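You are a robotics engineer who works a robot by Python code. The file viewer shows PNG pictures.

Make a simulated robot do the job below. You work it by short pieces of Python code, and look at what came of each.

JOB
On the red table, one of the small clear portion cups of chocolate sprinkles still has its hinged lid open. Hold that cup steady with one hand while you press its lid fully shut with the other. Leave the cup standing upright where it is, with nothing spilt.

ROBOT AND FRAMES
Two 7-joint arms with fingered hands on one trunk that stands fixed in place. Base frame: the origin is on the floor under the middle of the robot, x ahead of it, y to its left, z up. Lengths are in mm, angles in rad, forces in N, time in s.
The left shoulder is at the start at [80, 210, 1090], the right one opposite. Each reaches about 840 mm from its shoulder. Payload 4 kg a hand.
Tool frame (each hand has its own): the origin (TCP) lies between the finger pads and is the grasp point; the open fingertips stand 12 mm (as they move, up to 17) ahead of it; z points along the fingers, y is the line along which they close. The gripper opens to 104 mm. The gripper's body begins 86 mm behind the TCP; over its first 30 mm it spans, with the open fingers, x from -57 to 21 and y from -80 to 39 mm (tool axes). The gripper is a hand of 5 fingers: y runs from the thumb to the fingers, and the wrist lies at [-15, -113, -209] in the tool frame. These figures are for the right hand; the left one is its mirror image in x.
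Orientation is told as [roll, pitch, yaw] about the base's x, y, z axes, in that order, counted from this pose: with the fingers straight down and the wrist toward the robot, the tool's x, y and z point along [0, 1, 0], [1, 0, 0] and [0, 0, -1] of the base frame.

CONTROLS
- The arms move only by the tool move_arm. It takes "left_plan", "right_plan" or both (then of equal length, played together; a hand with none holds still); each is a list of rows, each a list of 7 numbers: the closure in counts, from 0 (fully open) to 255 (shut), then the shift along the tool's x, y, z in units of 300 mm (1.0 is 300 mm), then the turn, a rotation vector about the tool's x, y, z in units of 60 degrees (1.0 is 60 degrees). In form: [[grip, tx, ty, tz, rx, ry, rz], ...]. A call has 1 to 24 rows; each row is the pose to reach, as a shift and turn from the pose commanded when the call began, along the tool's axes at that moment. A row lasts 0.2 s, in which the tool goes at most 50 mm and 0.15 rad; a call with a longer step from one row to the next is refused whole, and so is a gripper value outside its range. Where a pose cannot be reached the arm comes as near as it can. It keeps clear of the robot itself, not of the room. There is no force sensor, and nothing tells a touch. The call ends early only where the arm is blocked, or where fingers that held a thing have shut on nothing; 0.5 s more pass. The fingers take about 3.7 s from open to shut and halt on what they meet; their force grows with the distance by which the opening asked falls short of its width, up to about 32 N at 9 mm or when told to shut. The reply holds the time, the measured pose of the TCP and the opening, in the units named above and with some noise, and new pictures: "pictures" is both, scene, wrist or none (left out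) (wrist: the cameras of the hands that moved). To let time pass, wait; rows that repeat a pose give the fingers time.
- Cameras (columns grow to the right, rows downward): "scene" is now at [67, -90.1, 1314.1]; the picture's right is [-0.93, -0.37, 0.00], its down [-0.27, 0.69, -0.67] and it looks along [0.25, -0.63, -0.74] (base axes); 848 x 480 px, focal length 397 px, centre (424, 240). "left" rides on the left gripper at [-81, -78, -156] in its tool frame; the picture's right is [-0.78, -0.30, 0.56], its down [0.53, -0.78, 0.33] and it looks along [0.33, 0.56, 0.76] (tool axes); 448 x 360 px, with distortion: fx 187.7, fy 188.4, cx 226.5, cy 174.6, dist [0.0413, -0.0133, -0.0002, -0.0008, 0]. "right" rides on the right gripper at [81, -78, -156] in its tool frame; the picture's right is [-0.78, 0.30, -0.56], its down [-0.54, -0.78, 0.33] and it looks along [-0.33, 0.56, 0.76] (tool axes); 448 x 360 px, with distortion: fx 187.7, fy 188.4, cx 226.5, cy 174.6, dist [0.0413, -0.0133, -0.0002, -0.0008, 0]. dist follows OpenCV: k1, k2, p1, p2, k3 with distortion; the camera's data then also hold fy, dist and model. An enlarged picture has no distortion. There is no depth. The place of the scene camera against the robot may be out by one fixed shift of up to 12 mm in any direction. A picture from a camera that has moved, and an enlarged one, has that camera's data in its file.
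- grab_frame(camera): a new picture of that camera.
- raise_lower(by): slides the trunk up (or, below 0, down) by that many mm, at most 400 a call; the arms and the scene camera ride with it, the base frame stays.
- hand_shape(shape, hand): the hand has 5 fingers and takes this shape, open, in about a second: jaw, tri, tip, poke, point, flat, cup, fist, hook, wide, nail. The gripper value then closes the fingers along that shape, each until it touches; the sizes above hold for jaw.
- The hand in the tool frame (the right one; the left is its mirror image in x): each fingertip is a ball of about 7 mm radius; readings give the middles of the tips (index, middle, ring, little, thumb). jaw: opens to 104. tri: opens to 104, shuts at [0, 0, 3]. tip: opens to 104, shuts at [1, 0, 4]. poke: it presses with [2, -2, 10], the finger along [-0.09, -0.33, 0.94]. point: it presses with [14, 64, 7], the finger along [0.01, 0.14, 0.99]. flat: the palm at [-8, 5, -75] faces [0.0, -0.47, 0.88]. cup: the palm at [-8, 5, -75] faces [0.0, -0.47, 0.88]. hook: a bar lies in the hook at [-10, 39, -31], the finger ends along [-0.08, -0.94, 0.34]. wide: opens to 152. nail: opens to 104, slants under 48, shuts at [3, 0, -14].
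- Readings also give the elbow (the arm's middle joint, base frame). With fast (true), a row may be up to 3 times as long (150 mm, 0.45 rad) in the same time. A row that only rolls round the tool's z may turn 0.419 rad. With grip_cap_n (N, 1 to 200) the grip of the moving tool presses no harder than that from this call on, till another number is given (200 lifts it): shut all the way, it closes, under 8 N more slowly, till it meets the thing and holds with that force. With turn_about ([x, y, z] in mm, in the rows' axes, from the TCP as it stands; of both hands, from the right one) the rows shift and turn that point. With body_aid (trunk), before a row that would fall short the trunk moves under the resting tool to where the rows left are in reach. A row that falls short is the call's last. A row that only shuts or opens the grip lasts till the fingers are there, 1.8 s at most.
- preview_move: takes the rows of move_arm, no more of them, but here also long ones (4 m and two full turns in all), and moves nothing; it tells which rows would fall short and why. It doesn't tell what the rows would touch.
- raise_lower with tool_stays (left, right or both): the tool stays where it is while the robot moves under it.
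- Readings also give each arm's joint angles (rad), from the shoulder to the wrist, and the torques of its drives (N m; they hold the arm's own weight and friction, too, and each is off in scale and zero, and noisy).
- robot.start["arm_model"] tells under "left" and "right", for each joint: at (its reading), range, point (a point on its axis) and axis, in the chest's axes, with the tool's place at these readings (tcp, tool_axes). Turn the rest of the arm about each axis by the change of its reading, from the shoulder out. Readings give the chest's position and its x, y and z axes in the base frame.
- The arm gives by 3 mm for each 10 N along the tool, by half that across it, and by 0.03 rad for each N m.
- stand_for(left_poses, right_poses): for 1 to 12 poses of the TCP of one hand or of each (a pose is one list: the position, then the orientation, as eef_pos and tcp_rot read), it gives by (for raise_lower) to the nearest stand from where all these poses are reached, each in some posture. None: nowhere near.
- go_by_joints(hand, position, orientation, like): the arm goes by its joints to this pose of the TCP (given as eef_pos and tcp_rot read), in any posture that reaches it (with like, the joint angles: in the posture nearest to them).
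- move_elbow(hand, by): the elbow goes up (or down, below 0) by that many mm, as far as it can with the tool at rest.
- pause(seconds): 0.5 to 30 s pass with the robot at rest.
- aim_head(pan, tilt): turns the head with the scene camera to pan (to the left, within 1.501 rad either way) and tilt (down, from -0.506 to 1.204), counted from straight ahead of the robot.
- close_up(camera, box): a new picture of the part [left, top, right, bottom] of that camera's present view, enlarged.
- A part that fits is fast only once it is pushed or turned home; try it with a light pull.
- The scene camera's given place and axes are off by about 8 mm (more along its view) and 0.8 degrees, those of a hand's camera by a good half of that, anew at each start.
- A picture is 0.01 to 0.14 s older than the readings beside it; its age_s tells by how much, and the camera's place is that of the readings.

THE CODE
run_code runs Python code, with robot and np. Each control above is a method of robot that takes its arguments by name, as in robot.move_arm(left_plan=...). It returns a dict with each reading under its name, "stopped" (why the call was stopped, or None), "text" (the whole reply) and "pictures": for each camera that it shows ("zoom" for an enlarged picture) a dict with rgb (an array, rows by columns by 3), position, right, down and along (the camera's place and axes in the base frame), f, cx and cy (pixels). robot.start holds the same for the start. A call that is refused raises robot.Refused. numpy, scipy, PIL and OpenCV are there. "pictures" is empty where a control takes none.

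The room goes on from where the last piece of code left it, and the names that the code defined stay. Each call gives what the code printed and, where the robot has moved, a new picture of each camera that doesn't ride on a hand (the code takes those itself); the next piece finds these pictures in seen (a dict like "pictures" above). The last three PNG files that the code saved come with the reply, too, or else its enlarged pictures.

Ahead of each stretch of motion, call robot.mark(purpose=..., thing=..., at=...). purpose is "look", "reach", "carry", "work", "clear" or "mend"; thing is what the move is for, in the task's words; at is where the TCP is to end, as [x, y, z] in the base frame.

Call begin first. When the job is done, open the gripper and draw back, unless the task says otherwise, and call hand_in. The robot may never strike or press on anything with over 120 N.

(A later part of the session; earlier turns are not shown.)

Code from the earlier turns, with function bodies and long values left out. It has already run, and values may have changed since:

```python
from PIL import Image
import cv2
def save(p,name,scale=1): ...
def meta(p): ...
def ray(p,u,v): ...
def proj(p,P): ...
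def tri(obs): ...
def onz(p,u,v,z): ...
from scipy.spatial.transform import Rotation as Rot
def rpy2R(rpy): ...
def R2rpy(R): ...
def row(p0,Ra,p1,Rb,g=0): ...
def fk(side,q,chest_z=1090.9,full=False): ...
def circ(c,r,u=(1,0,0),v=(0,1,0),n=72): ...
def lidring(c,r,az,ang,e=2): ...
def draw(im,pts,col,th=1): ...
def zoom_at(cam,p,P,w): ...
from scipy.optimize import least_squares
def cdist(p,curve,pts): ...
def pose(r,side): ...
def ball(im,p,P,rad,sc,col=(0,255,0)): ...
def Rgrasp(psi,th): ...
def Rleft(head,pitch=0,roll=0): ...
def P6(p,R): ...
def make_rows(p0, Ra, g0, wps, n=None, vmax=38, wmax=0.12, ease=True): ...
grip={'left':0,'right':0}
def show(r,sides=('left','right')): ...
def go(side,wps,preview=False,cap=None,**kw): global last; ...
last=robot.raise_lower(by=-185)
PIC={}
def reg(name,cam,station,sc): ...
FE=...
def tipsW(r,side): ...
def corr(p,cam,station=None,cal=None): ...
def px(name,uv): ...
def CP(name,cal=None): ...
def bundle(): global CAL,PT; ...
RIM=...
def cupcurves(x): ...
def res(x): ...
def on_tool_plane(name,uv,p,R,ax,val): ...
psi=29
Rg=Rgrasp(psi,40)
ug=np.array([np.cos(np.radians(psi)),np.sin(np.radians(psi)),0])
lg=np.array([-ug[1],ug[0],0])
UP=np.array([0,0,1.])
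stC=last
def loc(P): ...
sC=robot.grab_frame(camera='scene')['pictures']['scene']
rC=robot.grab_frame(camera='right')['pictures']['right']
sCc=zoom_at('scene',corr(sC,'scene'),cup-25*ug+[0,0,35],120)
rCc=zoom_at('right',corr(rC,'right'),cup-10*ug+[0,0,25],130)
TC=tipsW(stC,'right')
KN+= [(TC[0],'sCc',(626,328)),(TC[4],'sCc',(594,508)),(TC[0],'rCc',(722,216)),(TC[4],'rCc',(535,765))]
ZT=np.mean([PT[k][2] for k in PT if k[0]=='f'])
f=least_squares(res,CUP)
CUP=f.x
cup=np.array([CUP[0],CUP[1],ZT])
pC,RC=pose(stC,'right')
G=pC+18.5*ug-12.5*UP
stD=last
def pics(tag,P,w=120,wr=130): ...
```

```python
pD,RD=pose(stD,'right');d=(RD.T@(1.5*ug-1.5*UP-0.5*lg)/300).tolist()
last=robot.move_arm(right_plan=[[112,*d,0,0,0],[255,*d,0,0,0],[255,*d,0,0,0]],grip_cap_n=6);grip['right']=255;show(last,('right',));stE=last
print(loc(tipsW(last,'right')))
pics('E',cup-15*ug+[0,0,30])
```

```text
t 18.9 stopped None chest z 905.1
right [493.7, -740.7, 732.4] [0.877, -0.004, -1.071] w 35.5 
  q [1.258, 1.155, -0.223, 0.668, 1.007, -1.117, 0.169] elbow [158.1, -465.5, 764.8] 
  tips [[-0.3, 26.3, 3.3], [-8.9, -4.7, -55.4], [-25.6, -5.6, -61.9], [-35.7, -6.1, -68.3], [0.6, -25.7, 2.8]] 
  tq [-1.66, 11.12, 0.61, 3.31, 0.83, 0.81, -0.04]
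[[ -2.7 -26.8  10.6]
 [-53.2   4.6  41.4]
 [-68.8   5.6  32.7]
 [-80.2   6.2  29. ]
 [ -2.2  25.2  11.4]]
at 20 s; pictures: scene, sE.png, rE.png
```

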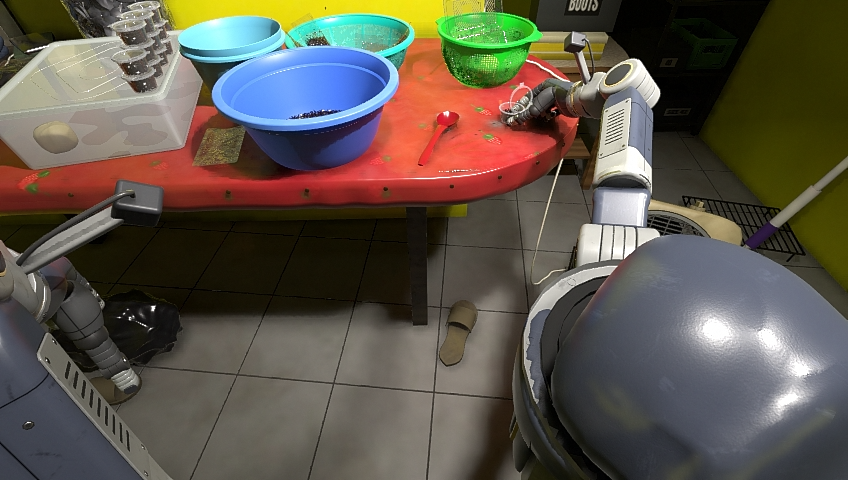

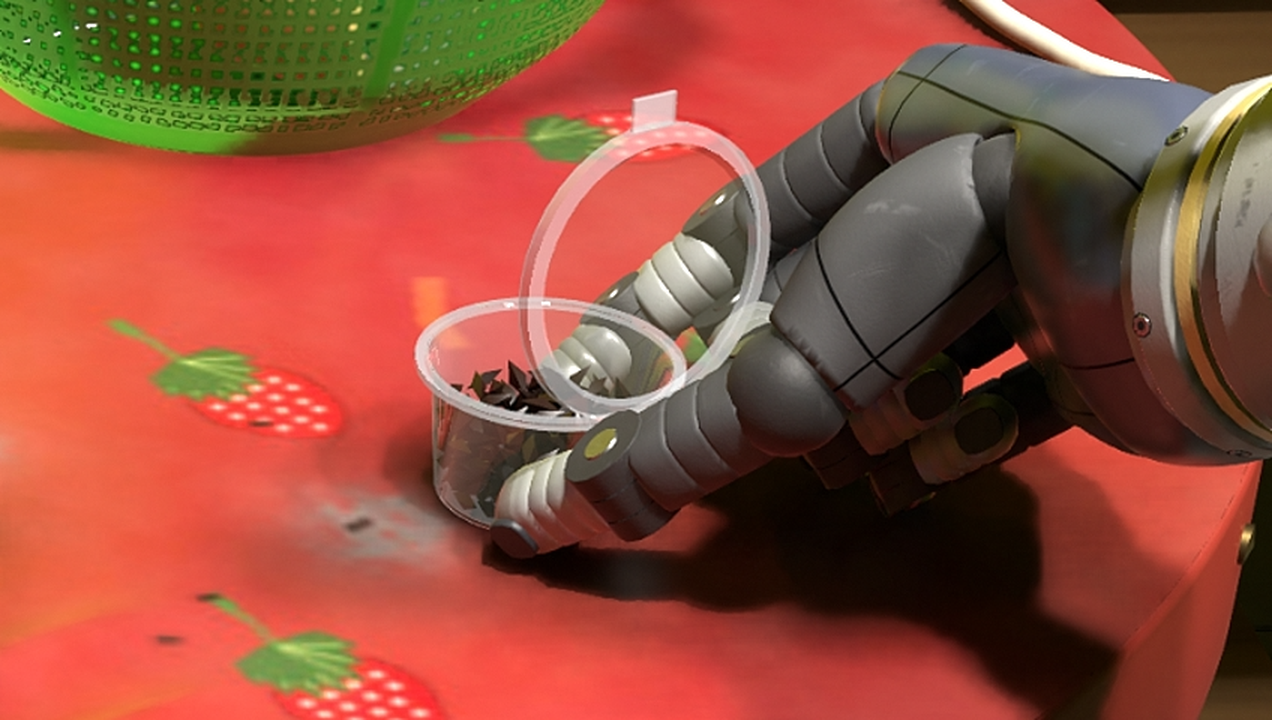

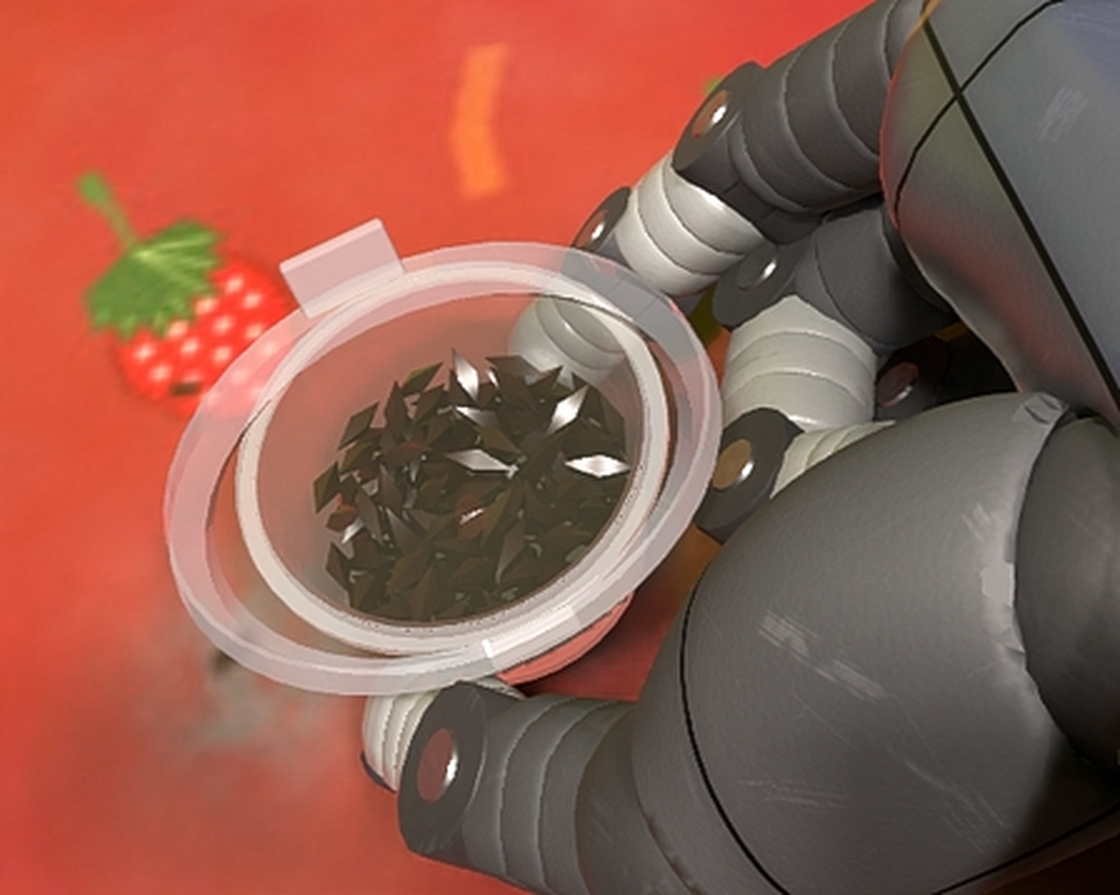

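```python
pE,RE=pose(stE,'right');pl,Rl=pose(last,'left')
print('mDIP',loc(tri([(CP('sE'),*px('sE',(747,335))),(CP('rE'),*px('rE',(732,464)))])[0]),'tIP',loc(tri([(CP('sE'),*px('sE',(601,442))),(CP('rE'),*px('rE',(437,764)))])[0]),'iDIP',loc(tri([(CP('sE'),*px('sE',(611,294))),(CP('rE'),*px('rE',(593,235)))])[0]))
for T in ([480,-562,755],[565,-462,755]):
  for pitch in (50,60):
    R=Rleft(np.degrees(np.arctan2(T[1]-210,T[0]-80)),pitch);p=np.array(T)-R@[-14,63,0]
    print('table',T,pitch,robot.preview_move(left_plan=[row(pl,Rl,p,R)])['text'].split('\n')[0][:150])
for W in ([440,-430,830],[440,-400,850],[440,-350,860],[440,-300,880]):
  for h in (-60,-70,-80):
    print(W,h,robot.preview_move(left_plan=[row(pl,Rl,W,Rleft(h))])['text'].split('\n')[0][:170],'|',robot.preview_move(right_plan=[row(pE,RE,W,Rgrasp(h+140,40),255)])['text'].split('\n')[0][:150])
```

```text
mDIP [-35.2   2.6  38.5] tIP [-12.6  35.4  31.2] iDIP [ -8.7 -31.   27.4]
table [480, -562, 755] 50 left hand would fall short: row 1 (row 1: joint 4 at its end (1 is at the shoulder); short by 8.0 mm and 0.017 rad; the last pose is in reach with the
table [480, -562, 755] 60 left hand would fall short: row 1 (row 1: joint 4 at its end (1 is at the shoulder); short by 16.0 mm and 0.035 rad; no clear posture reaches the last
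table [565, -462, 755] 50 every row is in reach
table [565, -462, 755] 60 every row is in reach
[440, -430, 830] -60 every row is in reach | every row is in reach
[440, -430, 830] -70 every row is in reach | every row is in reach
[440, -430, 830] -80 every row is in reach | every row is in reach
[440, -400, 850] -60 every row is in reach | every row is in reach
[440, -400, 850] -70 every row is in reach | every row is in reach
[440, -400, 850] -80 every row is in reach | every row is in reach
[440, -350, 860] -60 every row is in reach | every row is in reach
[440, -350, 860] -70 every row is in reach | every row is in reach
[440, -350, 860] -80 every row is in reach | every row is in reach
[440, -300, 880] -60 every row is in reach | every row is in reach
[440, -300, 880] -70 every row is in reach | every row is in reach
[440, -300, 880] -80 every row is in reach | every row is in reach
at 28 s; pictures: scene
```

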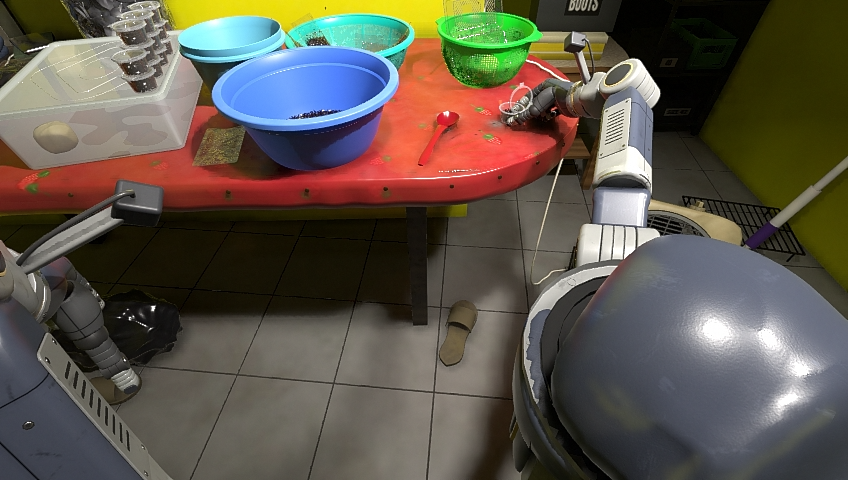

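```python
rE2=zoom_at('right',corr(robot.grab_frame(camera='right')['pictures']['right'],'right'),cup-15*ug+[0,0,30],130);save(rE2,'rE2.png',2.5)
# top-down map of the table from earlier pictures
def topmap(p,x0,x1,y0,y1,z,k=4):
    X,Y=np.meshgrid(np.arange(x0,x1,1/k),np.arange(y1,y0,-1/k));uv=proj(p,np.c_[X.ravel(),Y.ravel(),np.full(X.size,z)]).astype(np.float32)
    im=cv2.remap(p['rgb'],uv[:,0].reshape(X.shape),uv[:,1].reshape(X.shape),cv2.INTER_CUBIC)
    for x in range(x0,x1,50): cv2.line(im,((x-x0)*k,0),((x-x0)*k,2000),(255,255,255),1);cv2.putText(im,str(x),((x-x0)*k+2,14),0,.5,(255,255,0))
    for y in range(y1,y0,-50): cv2.line(im,(0,(y1-y)*k),(2000,(y1-y)*k),(255,255,255),1);cv2.putText(im,str(y),(2,(y1-y)*k-2),0,.5,(255,255,0))
    for r_ in (18.5,26.5): c=circ([488,-539,0],r_);draw(im,np.c_[(c[:,0]-x0)*k,(y1-c[:,1])*k],(0,255,0))
    return im
Image.fromarray(np.hstack([topmap(CP('z3'),400,620,-680,-400,ZT,3),topmap(CP('rA'),400,620,-680,-400,ZT,3)])).save('a.png')
```

```text
at 31 s; pictures: rE2.png, a.png
```

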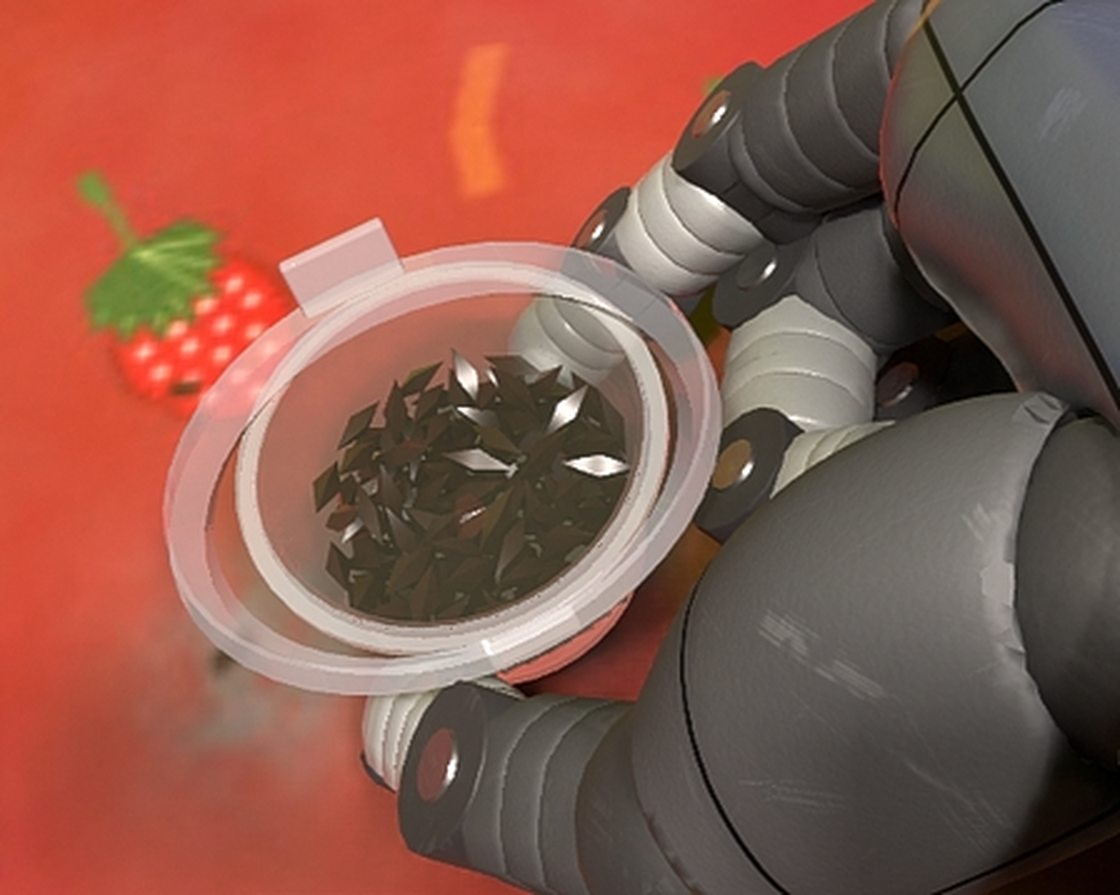

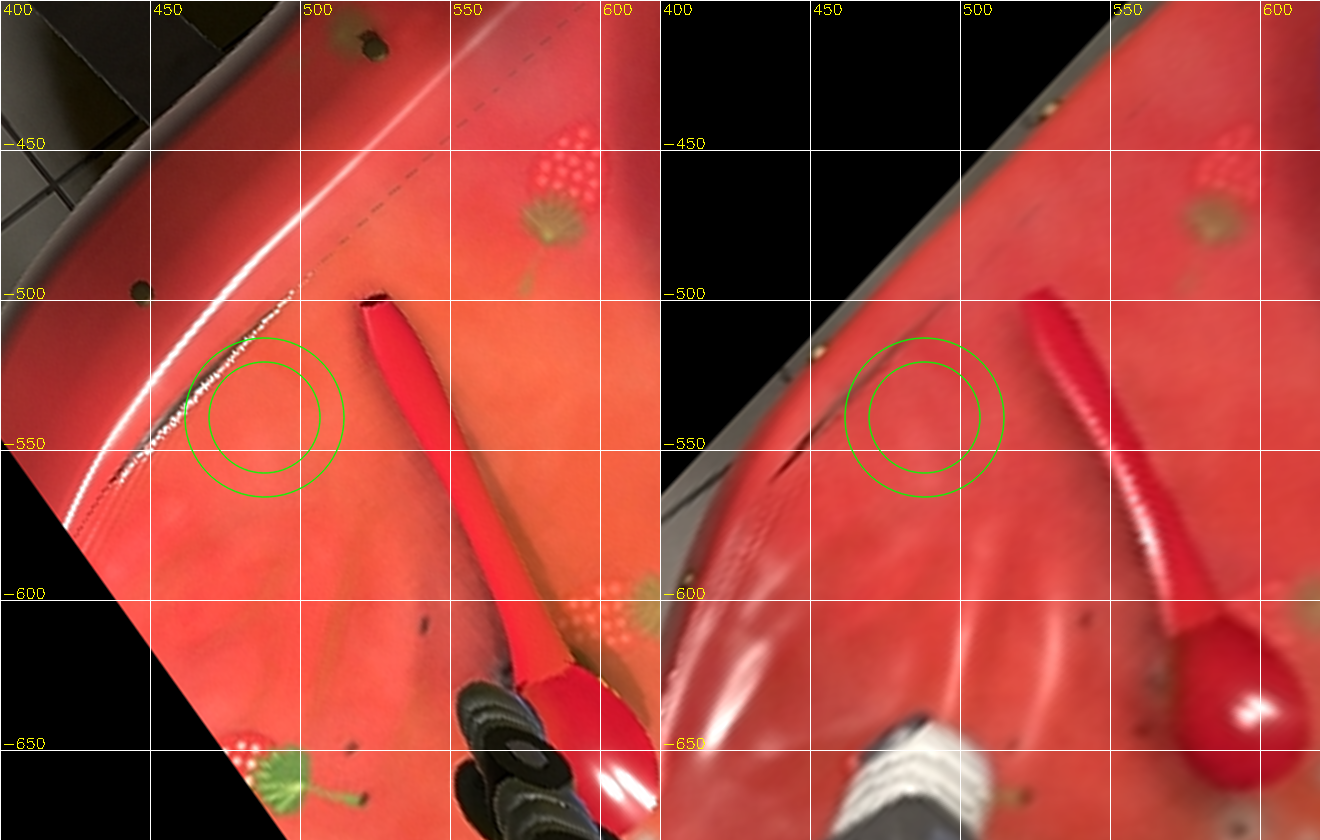

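```python
WR=np.array([15,-113,-209.]);TIP=np.array([-14,63,0.])
def Rpoint(T,pitch,roll,dh=0):
    R=Rleft(0,pitch);a=R@(TIP-WR);a/=np.linalg.norm(a)
    R=Rot.from_rotvec(a*np.radians(roll)).as_matrix()@R
    az=np.arctan2(T[1]-210,T[0]-80)-np.arctan2(a[1],a[0])+np.radians(dh)
    return Rot.from_rotvec([0,0,az]).as_matrix()@R
Wc=np.array([489,-535,ZT]);psw=70
am=np.radians(psw-50.4);mv=np.array([np.cos(am),np.sin(am),0]);tv=np.array([-mv[1],mv[0],0])
def LP(m,t,H): return Wc+m*mv+t*tv+H*UP
path=[LP(-42,45,80),LP(-40,6,65),LP(-18,5,63),LP(-6,4,57),LP(3,3,48),LP(8,2,36),LP(8,2,30)]
for pitch,roll in ((48,25),(52,25),(56,25)):
    R=Rpoint(Wc,pitch,roll)
    print(pitch,roll,'x',R[:,0].round(2),'finger',(R@[0,.14,.99]).round(2),robot.preview_move(left_plan=[row(pl,Rl,T-R@TIP,R) for T in path])['text'][:330])
for extra in (5,10):
    R=Rpoint(Wc,50,25);print(extra,robot.preview_move(left_plan=[row(pl,Rl,LP(8,2-extra,30)-R@TIP,R)])['text'][:250])
```

```text
48 25 x [0.77 0.48 0.42] finger [ 0.63 -0.53 -0.56] every row is in reach
left fingertips at the last pose, as now bent (base frame): [[503.0, -522.0, 750.0], [517.0, -515.0, 757.0], [528.0, -506.0, 768.0], [527.0, -488.0, 785.0], [492.0, -430.0, 679.0]]
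52 25 x [0.79 0.46 0.41] finger [ 0.61 -0.5  -0.61] every row is in reach
left fingertips at the last pose, as now bent (base frame): [[503.0, -522.0, 750.0], [517.0, -515.0, 757.0], [528.0, -507.0, 768.0], [528.0, -490.0, 786.0], [489.0, -426.0, 685.0]]
56 25 x [0.8  0.43 0.41] finger [ 0.59 -0.46 -0.66] every row is in reach
left fingertips at the last pose, as now bent (base frame): [[503.0, -522.0, 751.0], [517.0, -516.0, 757.0], [529.0, -508.0, 768.0], [530.0, -492.0, 786.0], [486.0, -422.0, 692.0]]
5 every row is in reach
left fingertips at the last pose, as now bent (base frame): [[505.0, -527.0, 750.0], [519.0, -520.0, 757.0], [530.0, -511.0, 768.0], [529.0, -494.0, 785.0], [492.0, -432.0, 682.0]]
10 every row is in reach
left fingertips at the last pose, as now bent (base frame): [[506.0, -532.0, 750.0], [520.0, -525.0, 757.0], [531.0, -516.0, 768.0], [531.0, -499.0, 785.0], [493.0, -437.0, 682.0]]
at 34 s; pictures: scene
```

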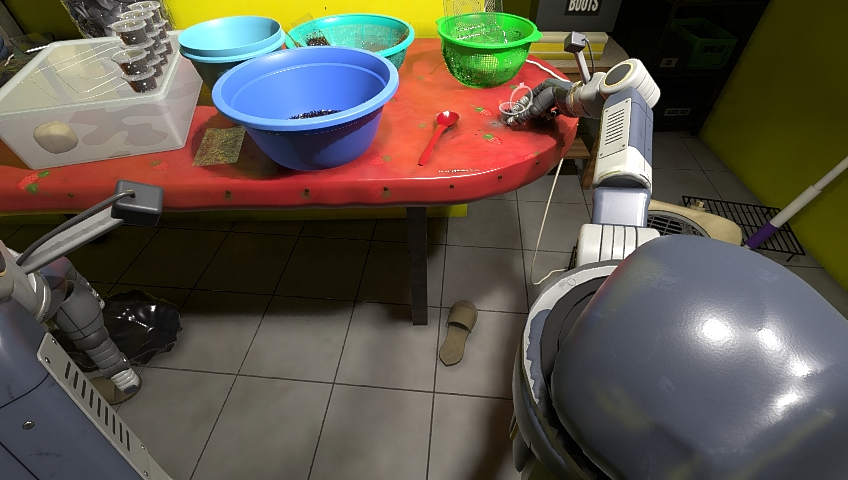

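```python
robot.mark(purpose="reach", thing="the cup's hinged lid", at=(LP(-42,55,80)-Rpoint(Wc,52,25)@TIP).round(1).tolist())
last=robot.hand_shape(shape='point',hand='left');show(last)
pE,RE=pose(last,'right');pl,Rl=pose(last,'left')
cupT=RE.T@(cup-1.0*lg-pE);print('cup in tool',cupT)
Rw=Rot.from_rotvec([0,0,np.radians(psw-psi)]).as_matrix()@RE;pw=Wc-Rw@cupT
RL=Rpoint(Wc,52,25)
def slerp(A,B,f): return A@Rot.from_rotvec(Rot.from_matrix(A.T@B).as_rotvec()*f).as_matrix()
def carry_rows(p0,Ra,p1,Rb,n,lift=18,g=255):
    rows=[]
    for i in range(1,n+1):
        a=np.clip((i-1)/(n-3),0,1);f=a*a*(3-2*a)
        h=lift*min(1,np.sin(np.pi/2*min(i/3,1)),np.sin(np.pi/2*min((n-i)/4,1))**1.5)
        rows.append(row(p0,Ra,p0+(p1-p0)*f+h*UP,slerp(Ra,Rb,f),g))
    return rows
N=18
rr=carry_rows(pE,RE,pw,Rw,N);lr=make_rows(pl,Rl,0,[(LP(-42,55,80)-RL@TIP,RL,0)],n=N)
print(robot.preview_move(left_plan=lr,right_plan=rr)['text'])
print(((np.array(last['left_fingertips'])-TIP)@RL.T@np.stack([mv,tv,UP],1)).round(1))
sL=zoom_at('scene',robot.grab_frame(camera='scene')['pictures']['scene'],pl+[0,0,30],300);save(sL,'sL.png')
lL=robot.grab_frame(camera='left')['pictures']['left'];save(lL,'lL.png',2)
```

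```text
t 35.8 stopped None chest z 905.1
left [465.1, -7.3, 791.9] [0.002, 0.001, -0.001] w 0.1 
  q [-0.915, 1.012, 0.349, 1.766, -0.747, -2.012, 0.058] elbow [221.6, 11.7, 730.4] 
  tips [[-13.9, 64.7, -1.1], [9.1, -6.7, -51.8], [24.1, -9.6, -60.2], [36.9, -10.6, -62.3], [-18.5, 32.3, -26.2]] 
  tq [0.51, 11.88, -2.18, 2.25, -0.05, 0.89, -0.04]
right [493.8, -740.7, 732.5] [0.877, -0.004, -1.071] w 35.1 
  q [1.257, 1.157, -0.225, 0.668, 1.007, -1.117, 0.168] elbow [158.1, -465.5, 764.8] 
  tips [[-0.1, 25.4, 3.3], [-9.3, -4.1, -54.1], [-25.6, -5.6, -61.9], [-36.9, -7.2, -67.9], [0.6, -25.7, 2.8]] 
  tq [-1.34, 10.54, 0.84, 2.9, 0.76, 0.77, -0.14]
cup in tool [-6.86272864  0.39057856 11.99299976]
every row is in reach
left fingertips at the last pose, as now bent (base frame): [[431.0, -495.0, 802.0], [405.0, -407.0, 810.0], [413.0, -395.0, 819.0], [422.0, -388.0, 824.0], [407.0, -462.0, 800.0]]
right fingertips at the last pose, as now bent (base frame): [[512.0, -545.0, 731.0], [467.0, -583.0, 760.0], [459.0, -597.0, 753.0], [455.0, -608.0, 747.0], [464.0, -528.0, 731.0]]
[[ -0.6  -0.7   1.8]
 [  6.7  89.4   5.4]
 [ 16.9  99.1  15.8]
 [ 27.6 103.2  22. ]
 [-11.6  38.9  -1.3]]
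at 37 s; pictures: scene, sL.png, lL.png
```

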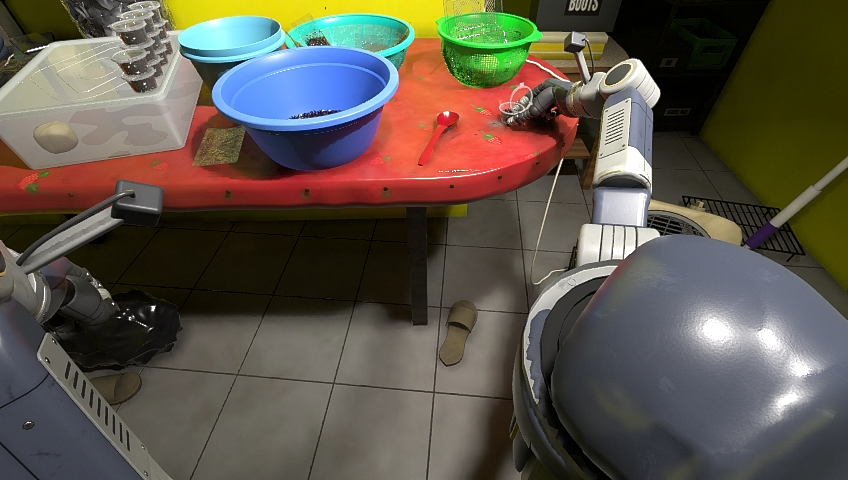

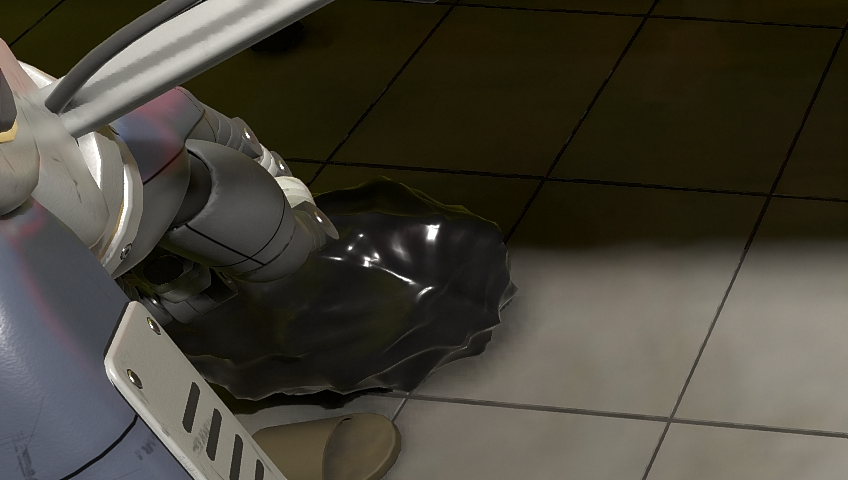

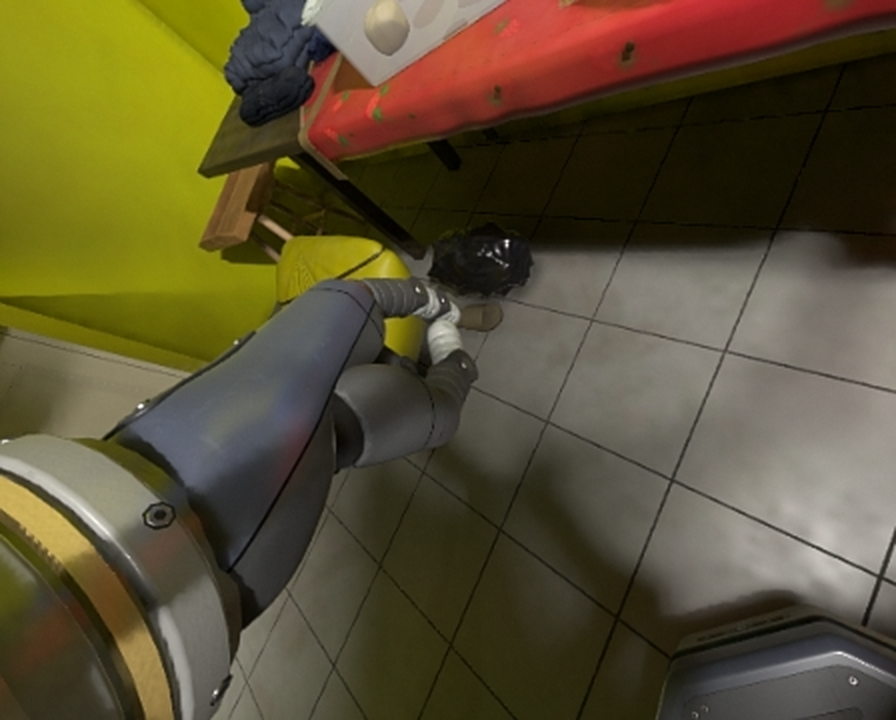

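```python
TIP=np.array([-13.9,64.5,-1.0]);RL=Rpoint(Wc,55,22)
rr=carry_rows(pE,RE,pw+0.5*UP,Rw,N);lr=make_rows(pl,Rl,0,[(LP(-46,45,76)-RL@TIP,RL,0)],n=N)
t=robot.preview_move(left_plan=lr,right_plan=rr)['text'];print(t[:200])
if t.startswith('every row'):
    robot.mark(purpose="carry", thing="the open portion cup, to where both hands reach it", at=pw.round(1).tolist())
    last=robot.move_arm(left_plan=lr,right_plan=rr);show(last);stF=last
    def wl(P): return ((np.array(P)-Wc)@np.stack([mv,tv,UP],1)).round(1)
    p_,R_=pose(last,'right');print('cup',wl(p_+R_@cupT),'left tips',wl(tipsW(last,'left')))
    def pics3(tag,P,w=150,wr=130,wl_=110):
        pics(tag,P,w,wr);l=robot.grab_frame(camera='left')['pictures']['left'];a=zoom_at('left',corr(l,'left'),P,wl_)
        globals()['l'+tag]=a;reg('l'+tag,'left',tag,2.5);save(a,'l'+tag+'.png',2.5)
    pics3('F',LP(-12,8,35),wr=190)
```

```text
every row is in reach
left fingertips at the last pose, as now bent (base frame): [[430.0, -504.0, 796.0], [403.0, -416.0, 810.0], [413.0, -405.0, 817.0], [420.0, -398.0, 825.0], [406.0, -471.0, 797.0
t 43.9 stopped None chest z 905.3
left [428.6, -449.7, 766.4] [0.451, -0.583, -1.314] w 96.1 
  q [-1.185, 1.079, 0.11, 0.843, -0.36, -0.632, -0.138] elbow [173.7, -27.3, 746.8] 
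  tips [[-14.2, 61.4, -0.3], [9.9, -6.8, -57.8], [25.1, -9.6, -61.7], [36.9, -9.9, -66.6], [-17.7, 30.7, -26.9]] 
  tq [0.42, 15.65, -0.34, 6.53, -0.08, 1.34, 0.04]
right [486.5, -540.6, 733.1] [0.88, -0.001, -0.354] w 35.1 
  q [1.201, 1.002, -0.257, 0.976, 1.255, -1.635, -0.059] elbow [163.4, -437.7, 729.5] 
  tips [[-0.1, 25.4, 3.3], [-9.3, -4.1, -54.1], [-25.6, -5.6, -61.9], [-36.9, -7.2, -67.9], [0.6, -25.7, 2.8]] 
  tq [-1.47, 9.76, 1.61, 2.51, 1.48, 0.73, -0.07]
cup [-0.8 -1.   0.6] left tips [[-45.8  47.4  75.7]
 [-41.4 138.6  90.1]
 [-28.8 145.4  97. ]
 [-19.9 150.2 104.9]
 [-57.3  86.5  77.5]]
at 44 s; pictures: scene, sF.png, rF.png, lF.png
```

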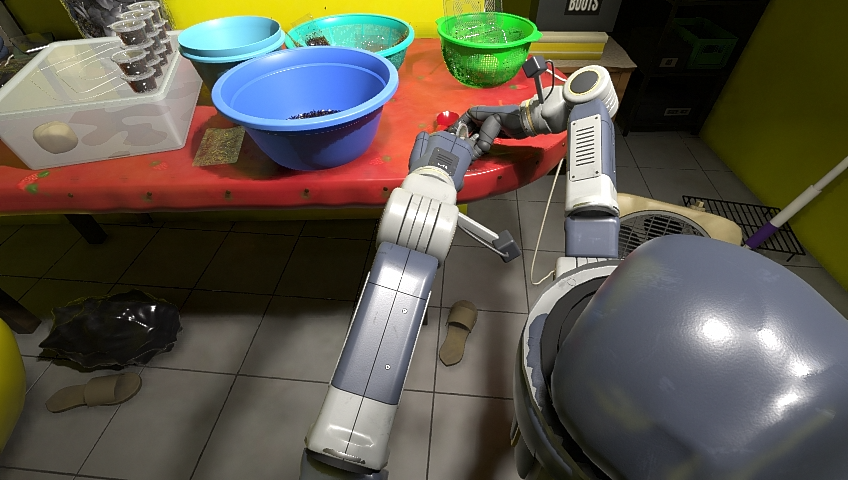

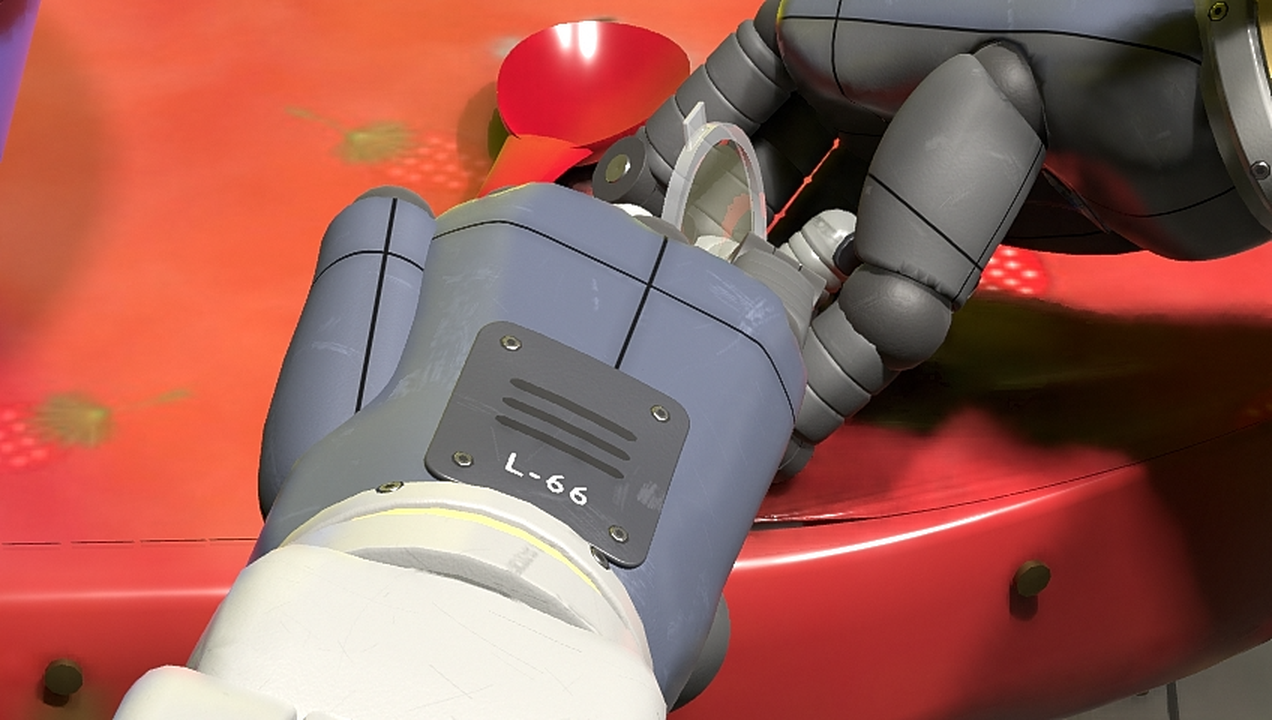

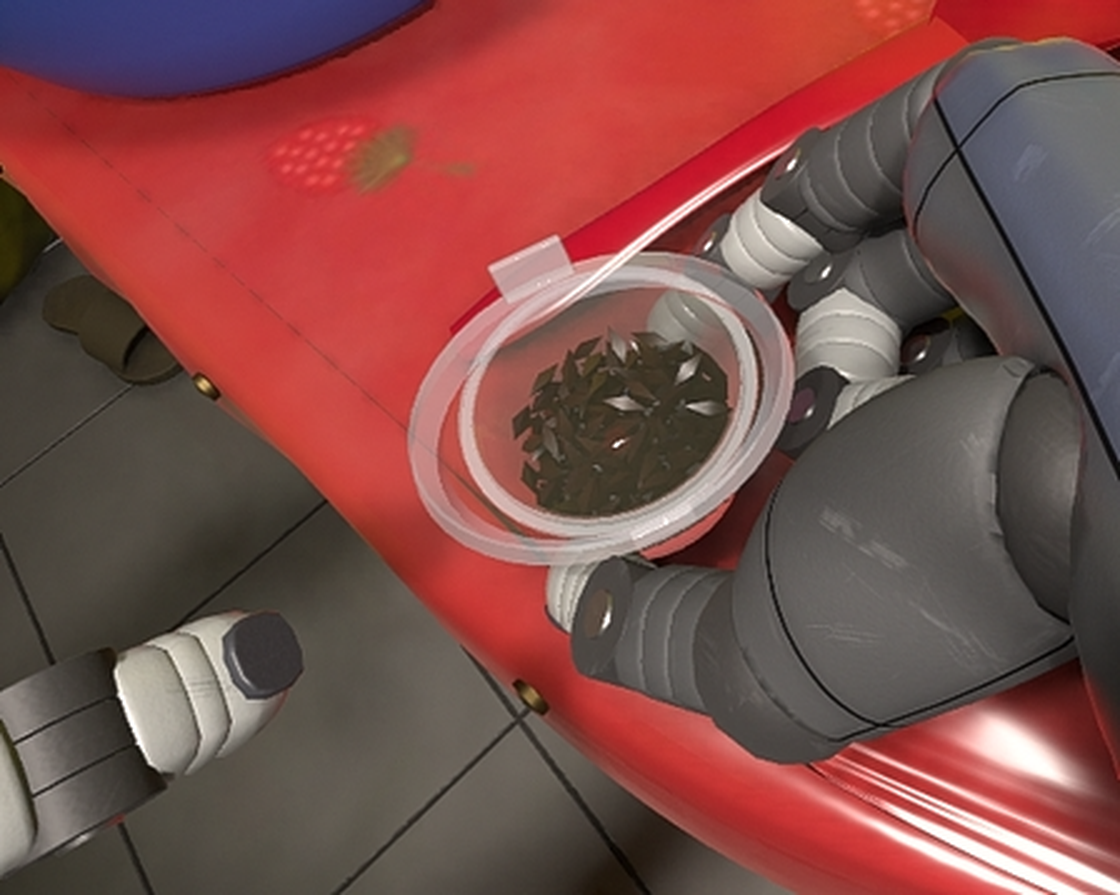

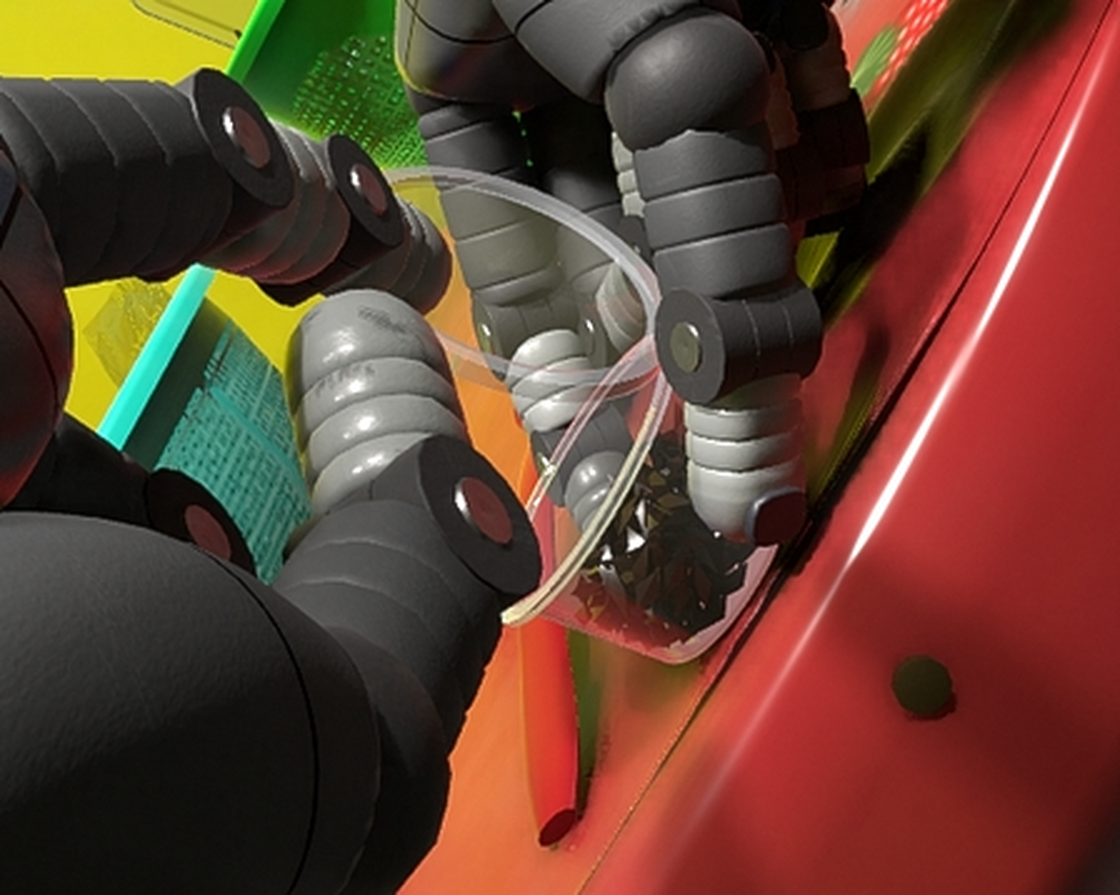

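```python
pF,RF=pose(stF,'right');cF=pF+RF@cupT;TL=tipsW(stF,'left');TR=tipsW(stF,'right')
def overlay(names,c,az,ang,tipsets,outs=('a.png','b.png','c.png')):
    x=CUP.copy();x[:2]=c[:2];x[5]=az;x[6]=ang
    for n,o in zip(names,outs):
        sc=PIC[n][3];im=cv2.resize(PIC[n][0]['rgb'],None,fx=sc,fy=sc,interpolation=cv2.INTER_CUBIC)
        for cv,col in zip(cupcurves(x)[:3],((0,255,255),(0,0,255),(0,255,0))): draw(im,(proj(CP(n),cv+[0,0,c[2]-ZT])+.5)*sc-.5,col)
        for T in tipsets: ball(im,CP(n),T,7,sc,(255,255,0))
        Image.fromarray(im).save(o)
FE['k4'].update(sF=(1031,579),rF=(531,697),lF=(921,685));FE['k3'].update(sF=(63,678),rF=(205,386))
FE['spoon']['lF']=(557,828)
FE['lPIP']=dict(lF=(686,346),rF=(598,613));FE['rPIP']=dict(sF=(619,168),rF=(790,165),lF=(486,335))
KN+=[(TR[4],'lF',(738,492))]
bundle()
overlay(['rF','lF'],cF,am+np.pi,CUP[6],[TL[0],TL[4],TR[0],TR[4]])
print('left tip seen',wl(tri([(CP('rF'),*px('rF',(232,680))),(CP('lF'),*px('lF',(398,265)))])[0]),'read',wl(TL[0]))
```

```text
rms 12.328028378899491 max 198.80264845888115 sd f1 [0.9 0.8 1. ]
scene [ 0.8 -4.3  7.1  8.9 -5.2 12.2]
right [ 0.5 -4.  -2.7 -2.3  1.  -7.8]
left [-3.6 -0.1  2.6 -0.   2.3 -7.6]
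('left', '0') [ 0.1 -0.2 -0.2  1.1  0.5 -0.1]
('left', 'F') [-0.2  0.2  0.3 -1.1 -0.3 -0.3]
('right', '0') [-1.2  0.2  0.4 -0.7 -0.8 -0.2]
('right', 'A') [ 0.1 -0.1  0.   0.4 -0.3  0.7]
('right', 'B') [ 0.3 -0.6 -0.   0.7  0.5 -0.9]
('right', 'C') [ 0.8  0.3 -0.6 -0.3  0.6  0.2]
('right', 'D') [-0. -0. -0.  0. -0. -0.]
('right', 'E') [ 0.  0. -0.  0.  0. -0.]
('right', 'F') [-0.1  0.1  0.1 -0.2  0.  -0.1]
('scene', '1') [ 0.1 -0.  -0.1  0.1  0.2 -0.4]
('scene', '2') [ 0.1 -0.   0.1  0.1  0.7 -0.1]
('scene', '3') [ 0.2 -0.2 -0.1  0.6 -0.  -0.5]
('scene', 'A') [-0.  -0.  -0.1  0.2 -0.1  0.3]
('scene', 'B') [-0.  -0.1  0.1 -0.  -0.   0. ]
('scene', 'C') [ 0.   0.   0.2  0.3  0.1 -0.2]
('scene', 'D') [ 0.  0. -0.  0. -0. -0.]
('scene', 'E') [-0.  0. -0.  0.  0.  0.]
('scene', 'F') [-0.3  0.3 -0.  -1.  -1.1  1.3]
shift [-1.1 -0.4  2.2]
left tip seen [-43.7  44.7  72.3] read [-45.8  47.4  75.7]
at 44 s; pictures: a.png, b.png
```

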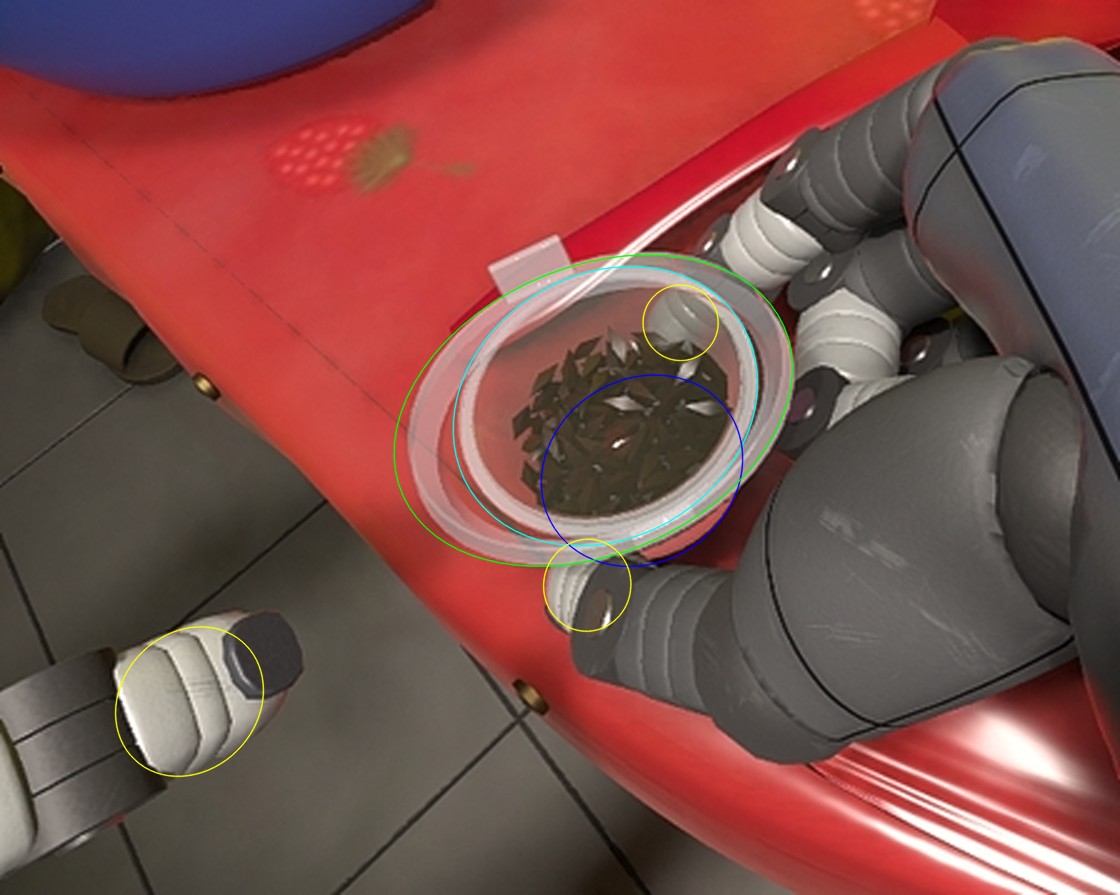

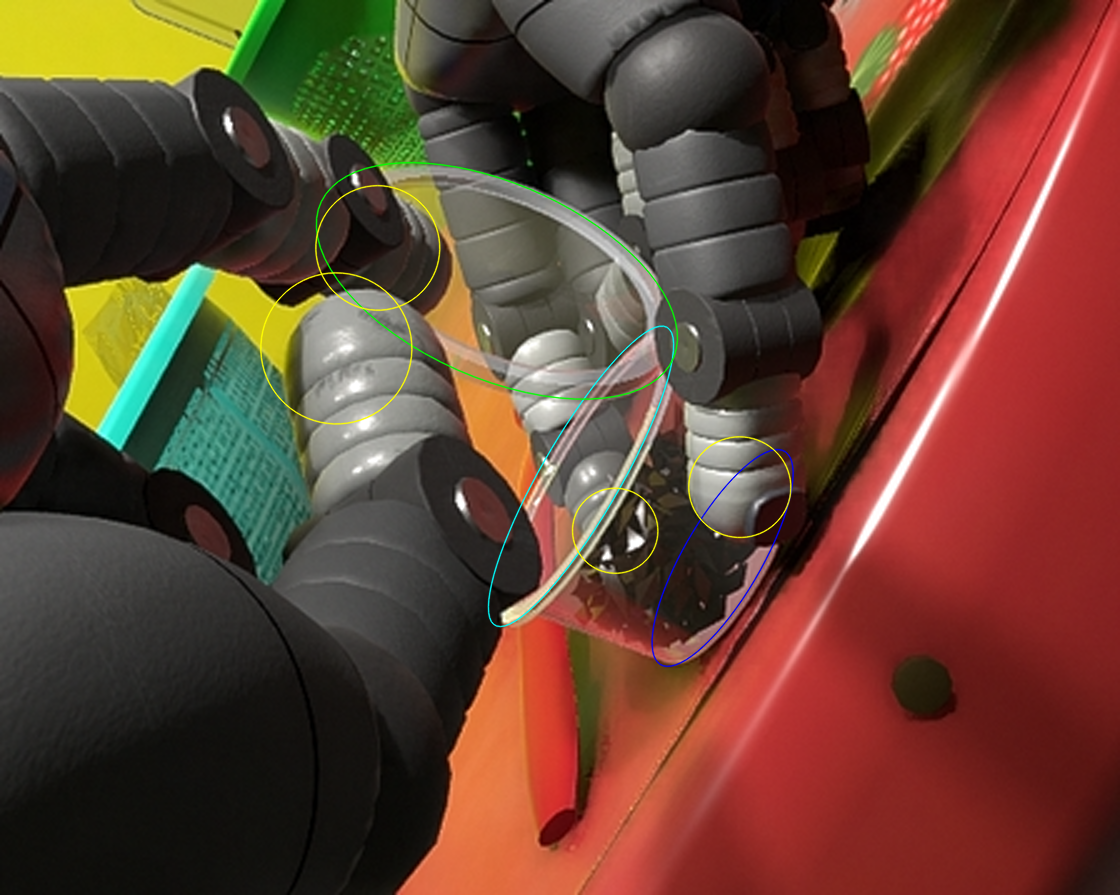

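```python
FE['k4'].pop('sF');bundle()
tipF=tri([(CP('rF'),*px('rF',(232,680))),(CP('lF'),*px('lF',(398,265)))])[0];print('left tip seen',wl(tipF))
pl,Rl=pose(last,'left');offL=tipF-pl
wps=[(LP(*q)-offL,Rl,0) for q in ((-42,14,67),(-35,5,65),(-19,4,63),(-7,3,57),(2,2,48),(6,1,41))]
lr=make_rows(pl,Rl,0,wps,vmax=8);n=len(lr)
rr=[row(pF,RF,pF-UP*1.5*min(1,(i+1)/2),RF,255) for i in range(n)]
t=robot.preview_move(left_plan=lr,right_plan=rr)['text'];print(n,t[:250])
if t.startswith('every row') and np.linalg.norm(wl(tipF)-[-44,45,73])<4:
    robot.mark(purpose="work", thing="the cup's hinged lid, folded over while the right hand holds the cup", at=wps[-1][0].round(1).tolist())
    last=robot.move_arm(left_plan=lr,right_plan=rr);show(last);stG=last
    p_,R_=pose(last,'right');print('cup',wl(p_+R_@cupT),'left tips',wl(tipsW(last,'left'))[[0,4]])
    pics3('G',LP(-3,5,28),wr=150,wl_=100)
```

```text
rms 0.6192255088427965 max 5.2124949260451565 sd f1 [0.9 0.8 0.9]
scene [ 1.2 -4.2  6.9  8.8 -5.2 12.1]
right [ 0.6 -4.2 -2.8 -2.4  0.8 -7.6]
left [-3.4  0.8 -1.3  2.8 -0.7 -4.1]
('left', '0') [ 0.  -0.1 -0.1  0.5  0.1 -0.2]
('left', 'F') [-0.1  0.2  0.1 -0.3 -0.2  0. ]
('right', '0') [-1.2  0.3  0.5 -0.7 -0.7  0. ]
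('right', 'A') [ 0.  -0.1  0.1  0.3 -0.2  0.6]
('right', 'B') [ 0.3 -0.6 -0.   0.7  0.5 -1. ]
('right', 'C') [ 0.7  0.3 -0.6 -0.3  0.6  0.2]
('right', 'D') [ 0. -0. -0.  0.  0. -0.]
('right', 'E') [-0. -0. -0. -0. -0.  0.]
('right', 'F') [-0.  -0.  -0.1 -0.1 -0.  -0.3]
('scene', '1') [ 0.   0.  -0.  -0.2  0.1  0.1]
('scene', '2') [ 0.1  0.   0.  -0.   0.6 -0.1]
('scene', '3') [ 0.  -0.1 -0.1  0.3 -0.3 -0.4]
('scene', 'A') [-0.1  0.  -0.1  0.  -0.3  0.4]
('scene', 'B') [-0.1 -0.   0.1 -0.1 -0.2  0. ]
('scene', 'C') [-0.   0.   0.1  0.2 -0.1 -0.1]
('scene', 'D') [-0. -0.  0. -0.  0.  0.]
('scene', 'E') [-0.  0.  0. -0. -0.  0.]
('scene', 'F') [ 0.  -0.  -0.   0.   0.1  0.5]
shift [-0.4 -1.2  1.9]
left tip seen [-43.8  44.4  72.7]
14 every row is in reach
left fingertips at the last pose, as now bent (base frame): [[492.0, -529.0, 764.0], [465.0, -441.0, 778.0], [474.0, -430.0, 785.0], [481.0, -422.0, 793.0], [467.0, -496.0, 766.0]]
right fingertips at the last pose, as now bent 
t 47.7 stopped None chest z 905.3
left [490.2, -472.7, 736.0] [0.45, -0.584, -1.311] w 96.1 
  q [-1.082, 1.267, 0.106, 0.374, -0.389, -0.351, -0.091] elbow [211.5, -35.9, 796.3] 
  tips [[-14.2, 61.4, -0.3], [9.9, -6.8, -57.8], [25.1, -9.6, -61.7], [36.9, -9.9, -66.6], [-17.7, 30.7, -26.9]] 
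  tq [0.2, 17.43, -0.53, 6.66, -0.1, 1.19, 0.04]
right [485.7, -540.0, 733.8] [0.879, -0.002, -0.351] w 33.7 
  q [1.201, 0.998, -0.257, 0.979, 1.253, -1.634, -0.061] elbow [165.7, -437.5, 727.4] 
  tips [[-0.3, 24.1, 4.2], [-9.4, -3.0, -58.2], [-24.9, -5.2, -65.8], [-37.3, -5.7, -70.4], [0.1, -25.3, 2.2]] 
  tq [-1.25, 8.74, 1.03, 2.23, 0.89, 0.5, -0.12]
cup [-1.4 -0.1  1.3] left tips [[ 4.7  5.1 45.4]
 [-6.9 44.1 47.2]]
at 50 s; pictures: scene, sG.png, rG.png, lG.png
```

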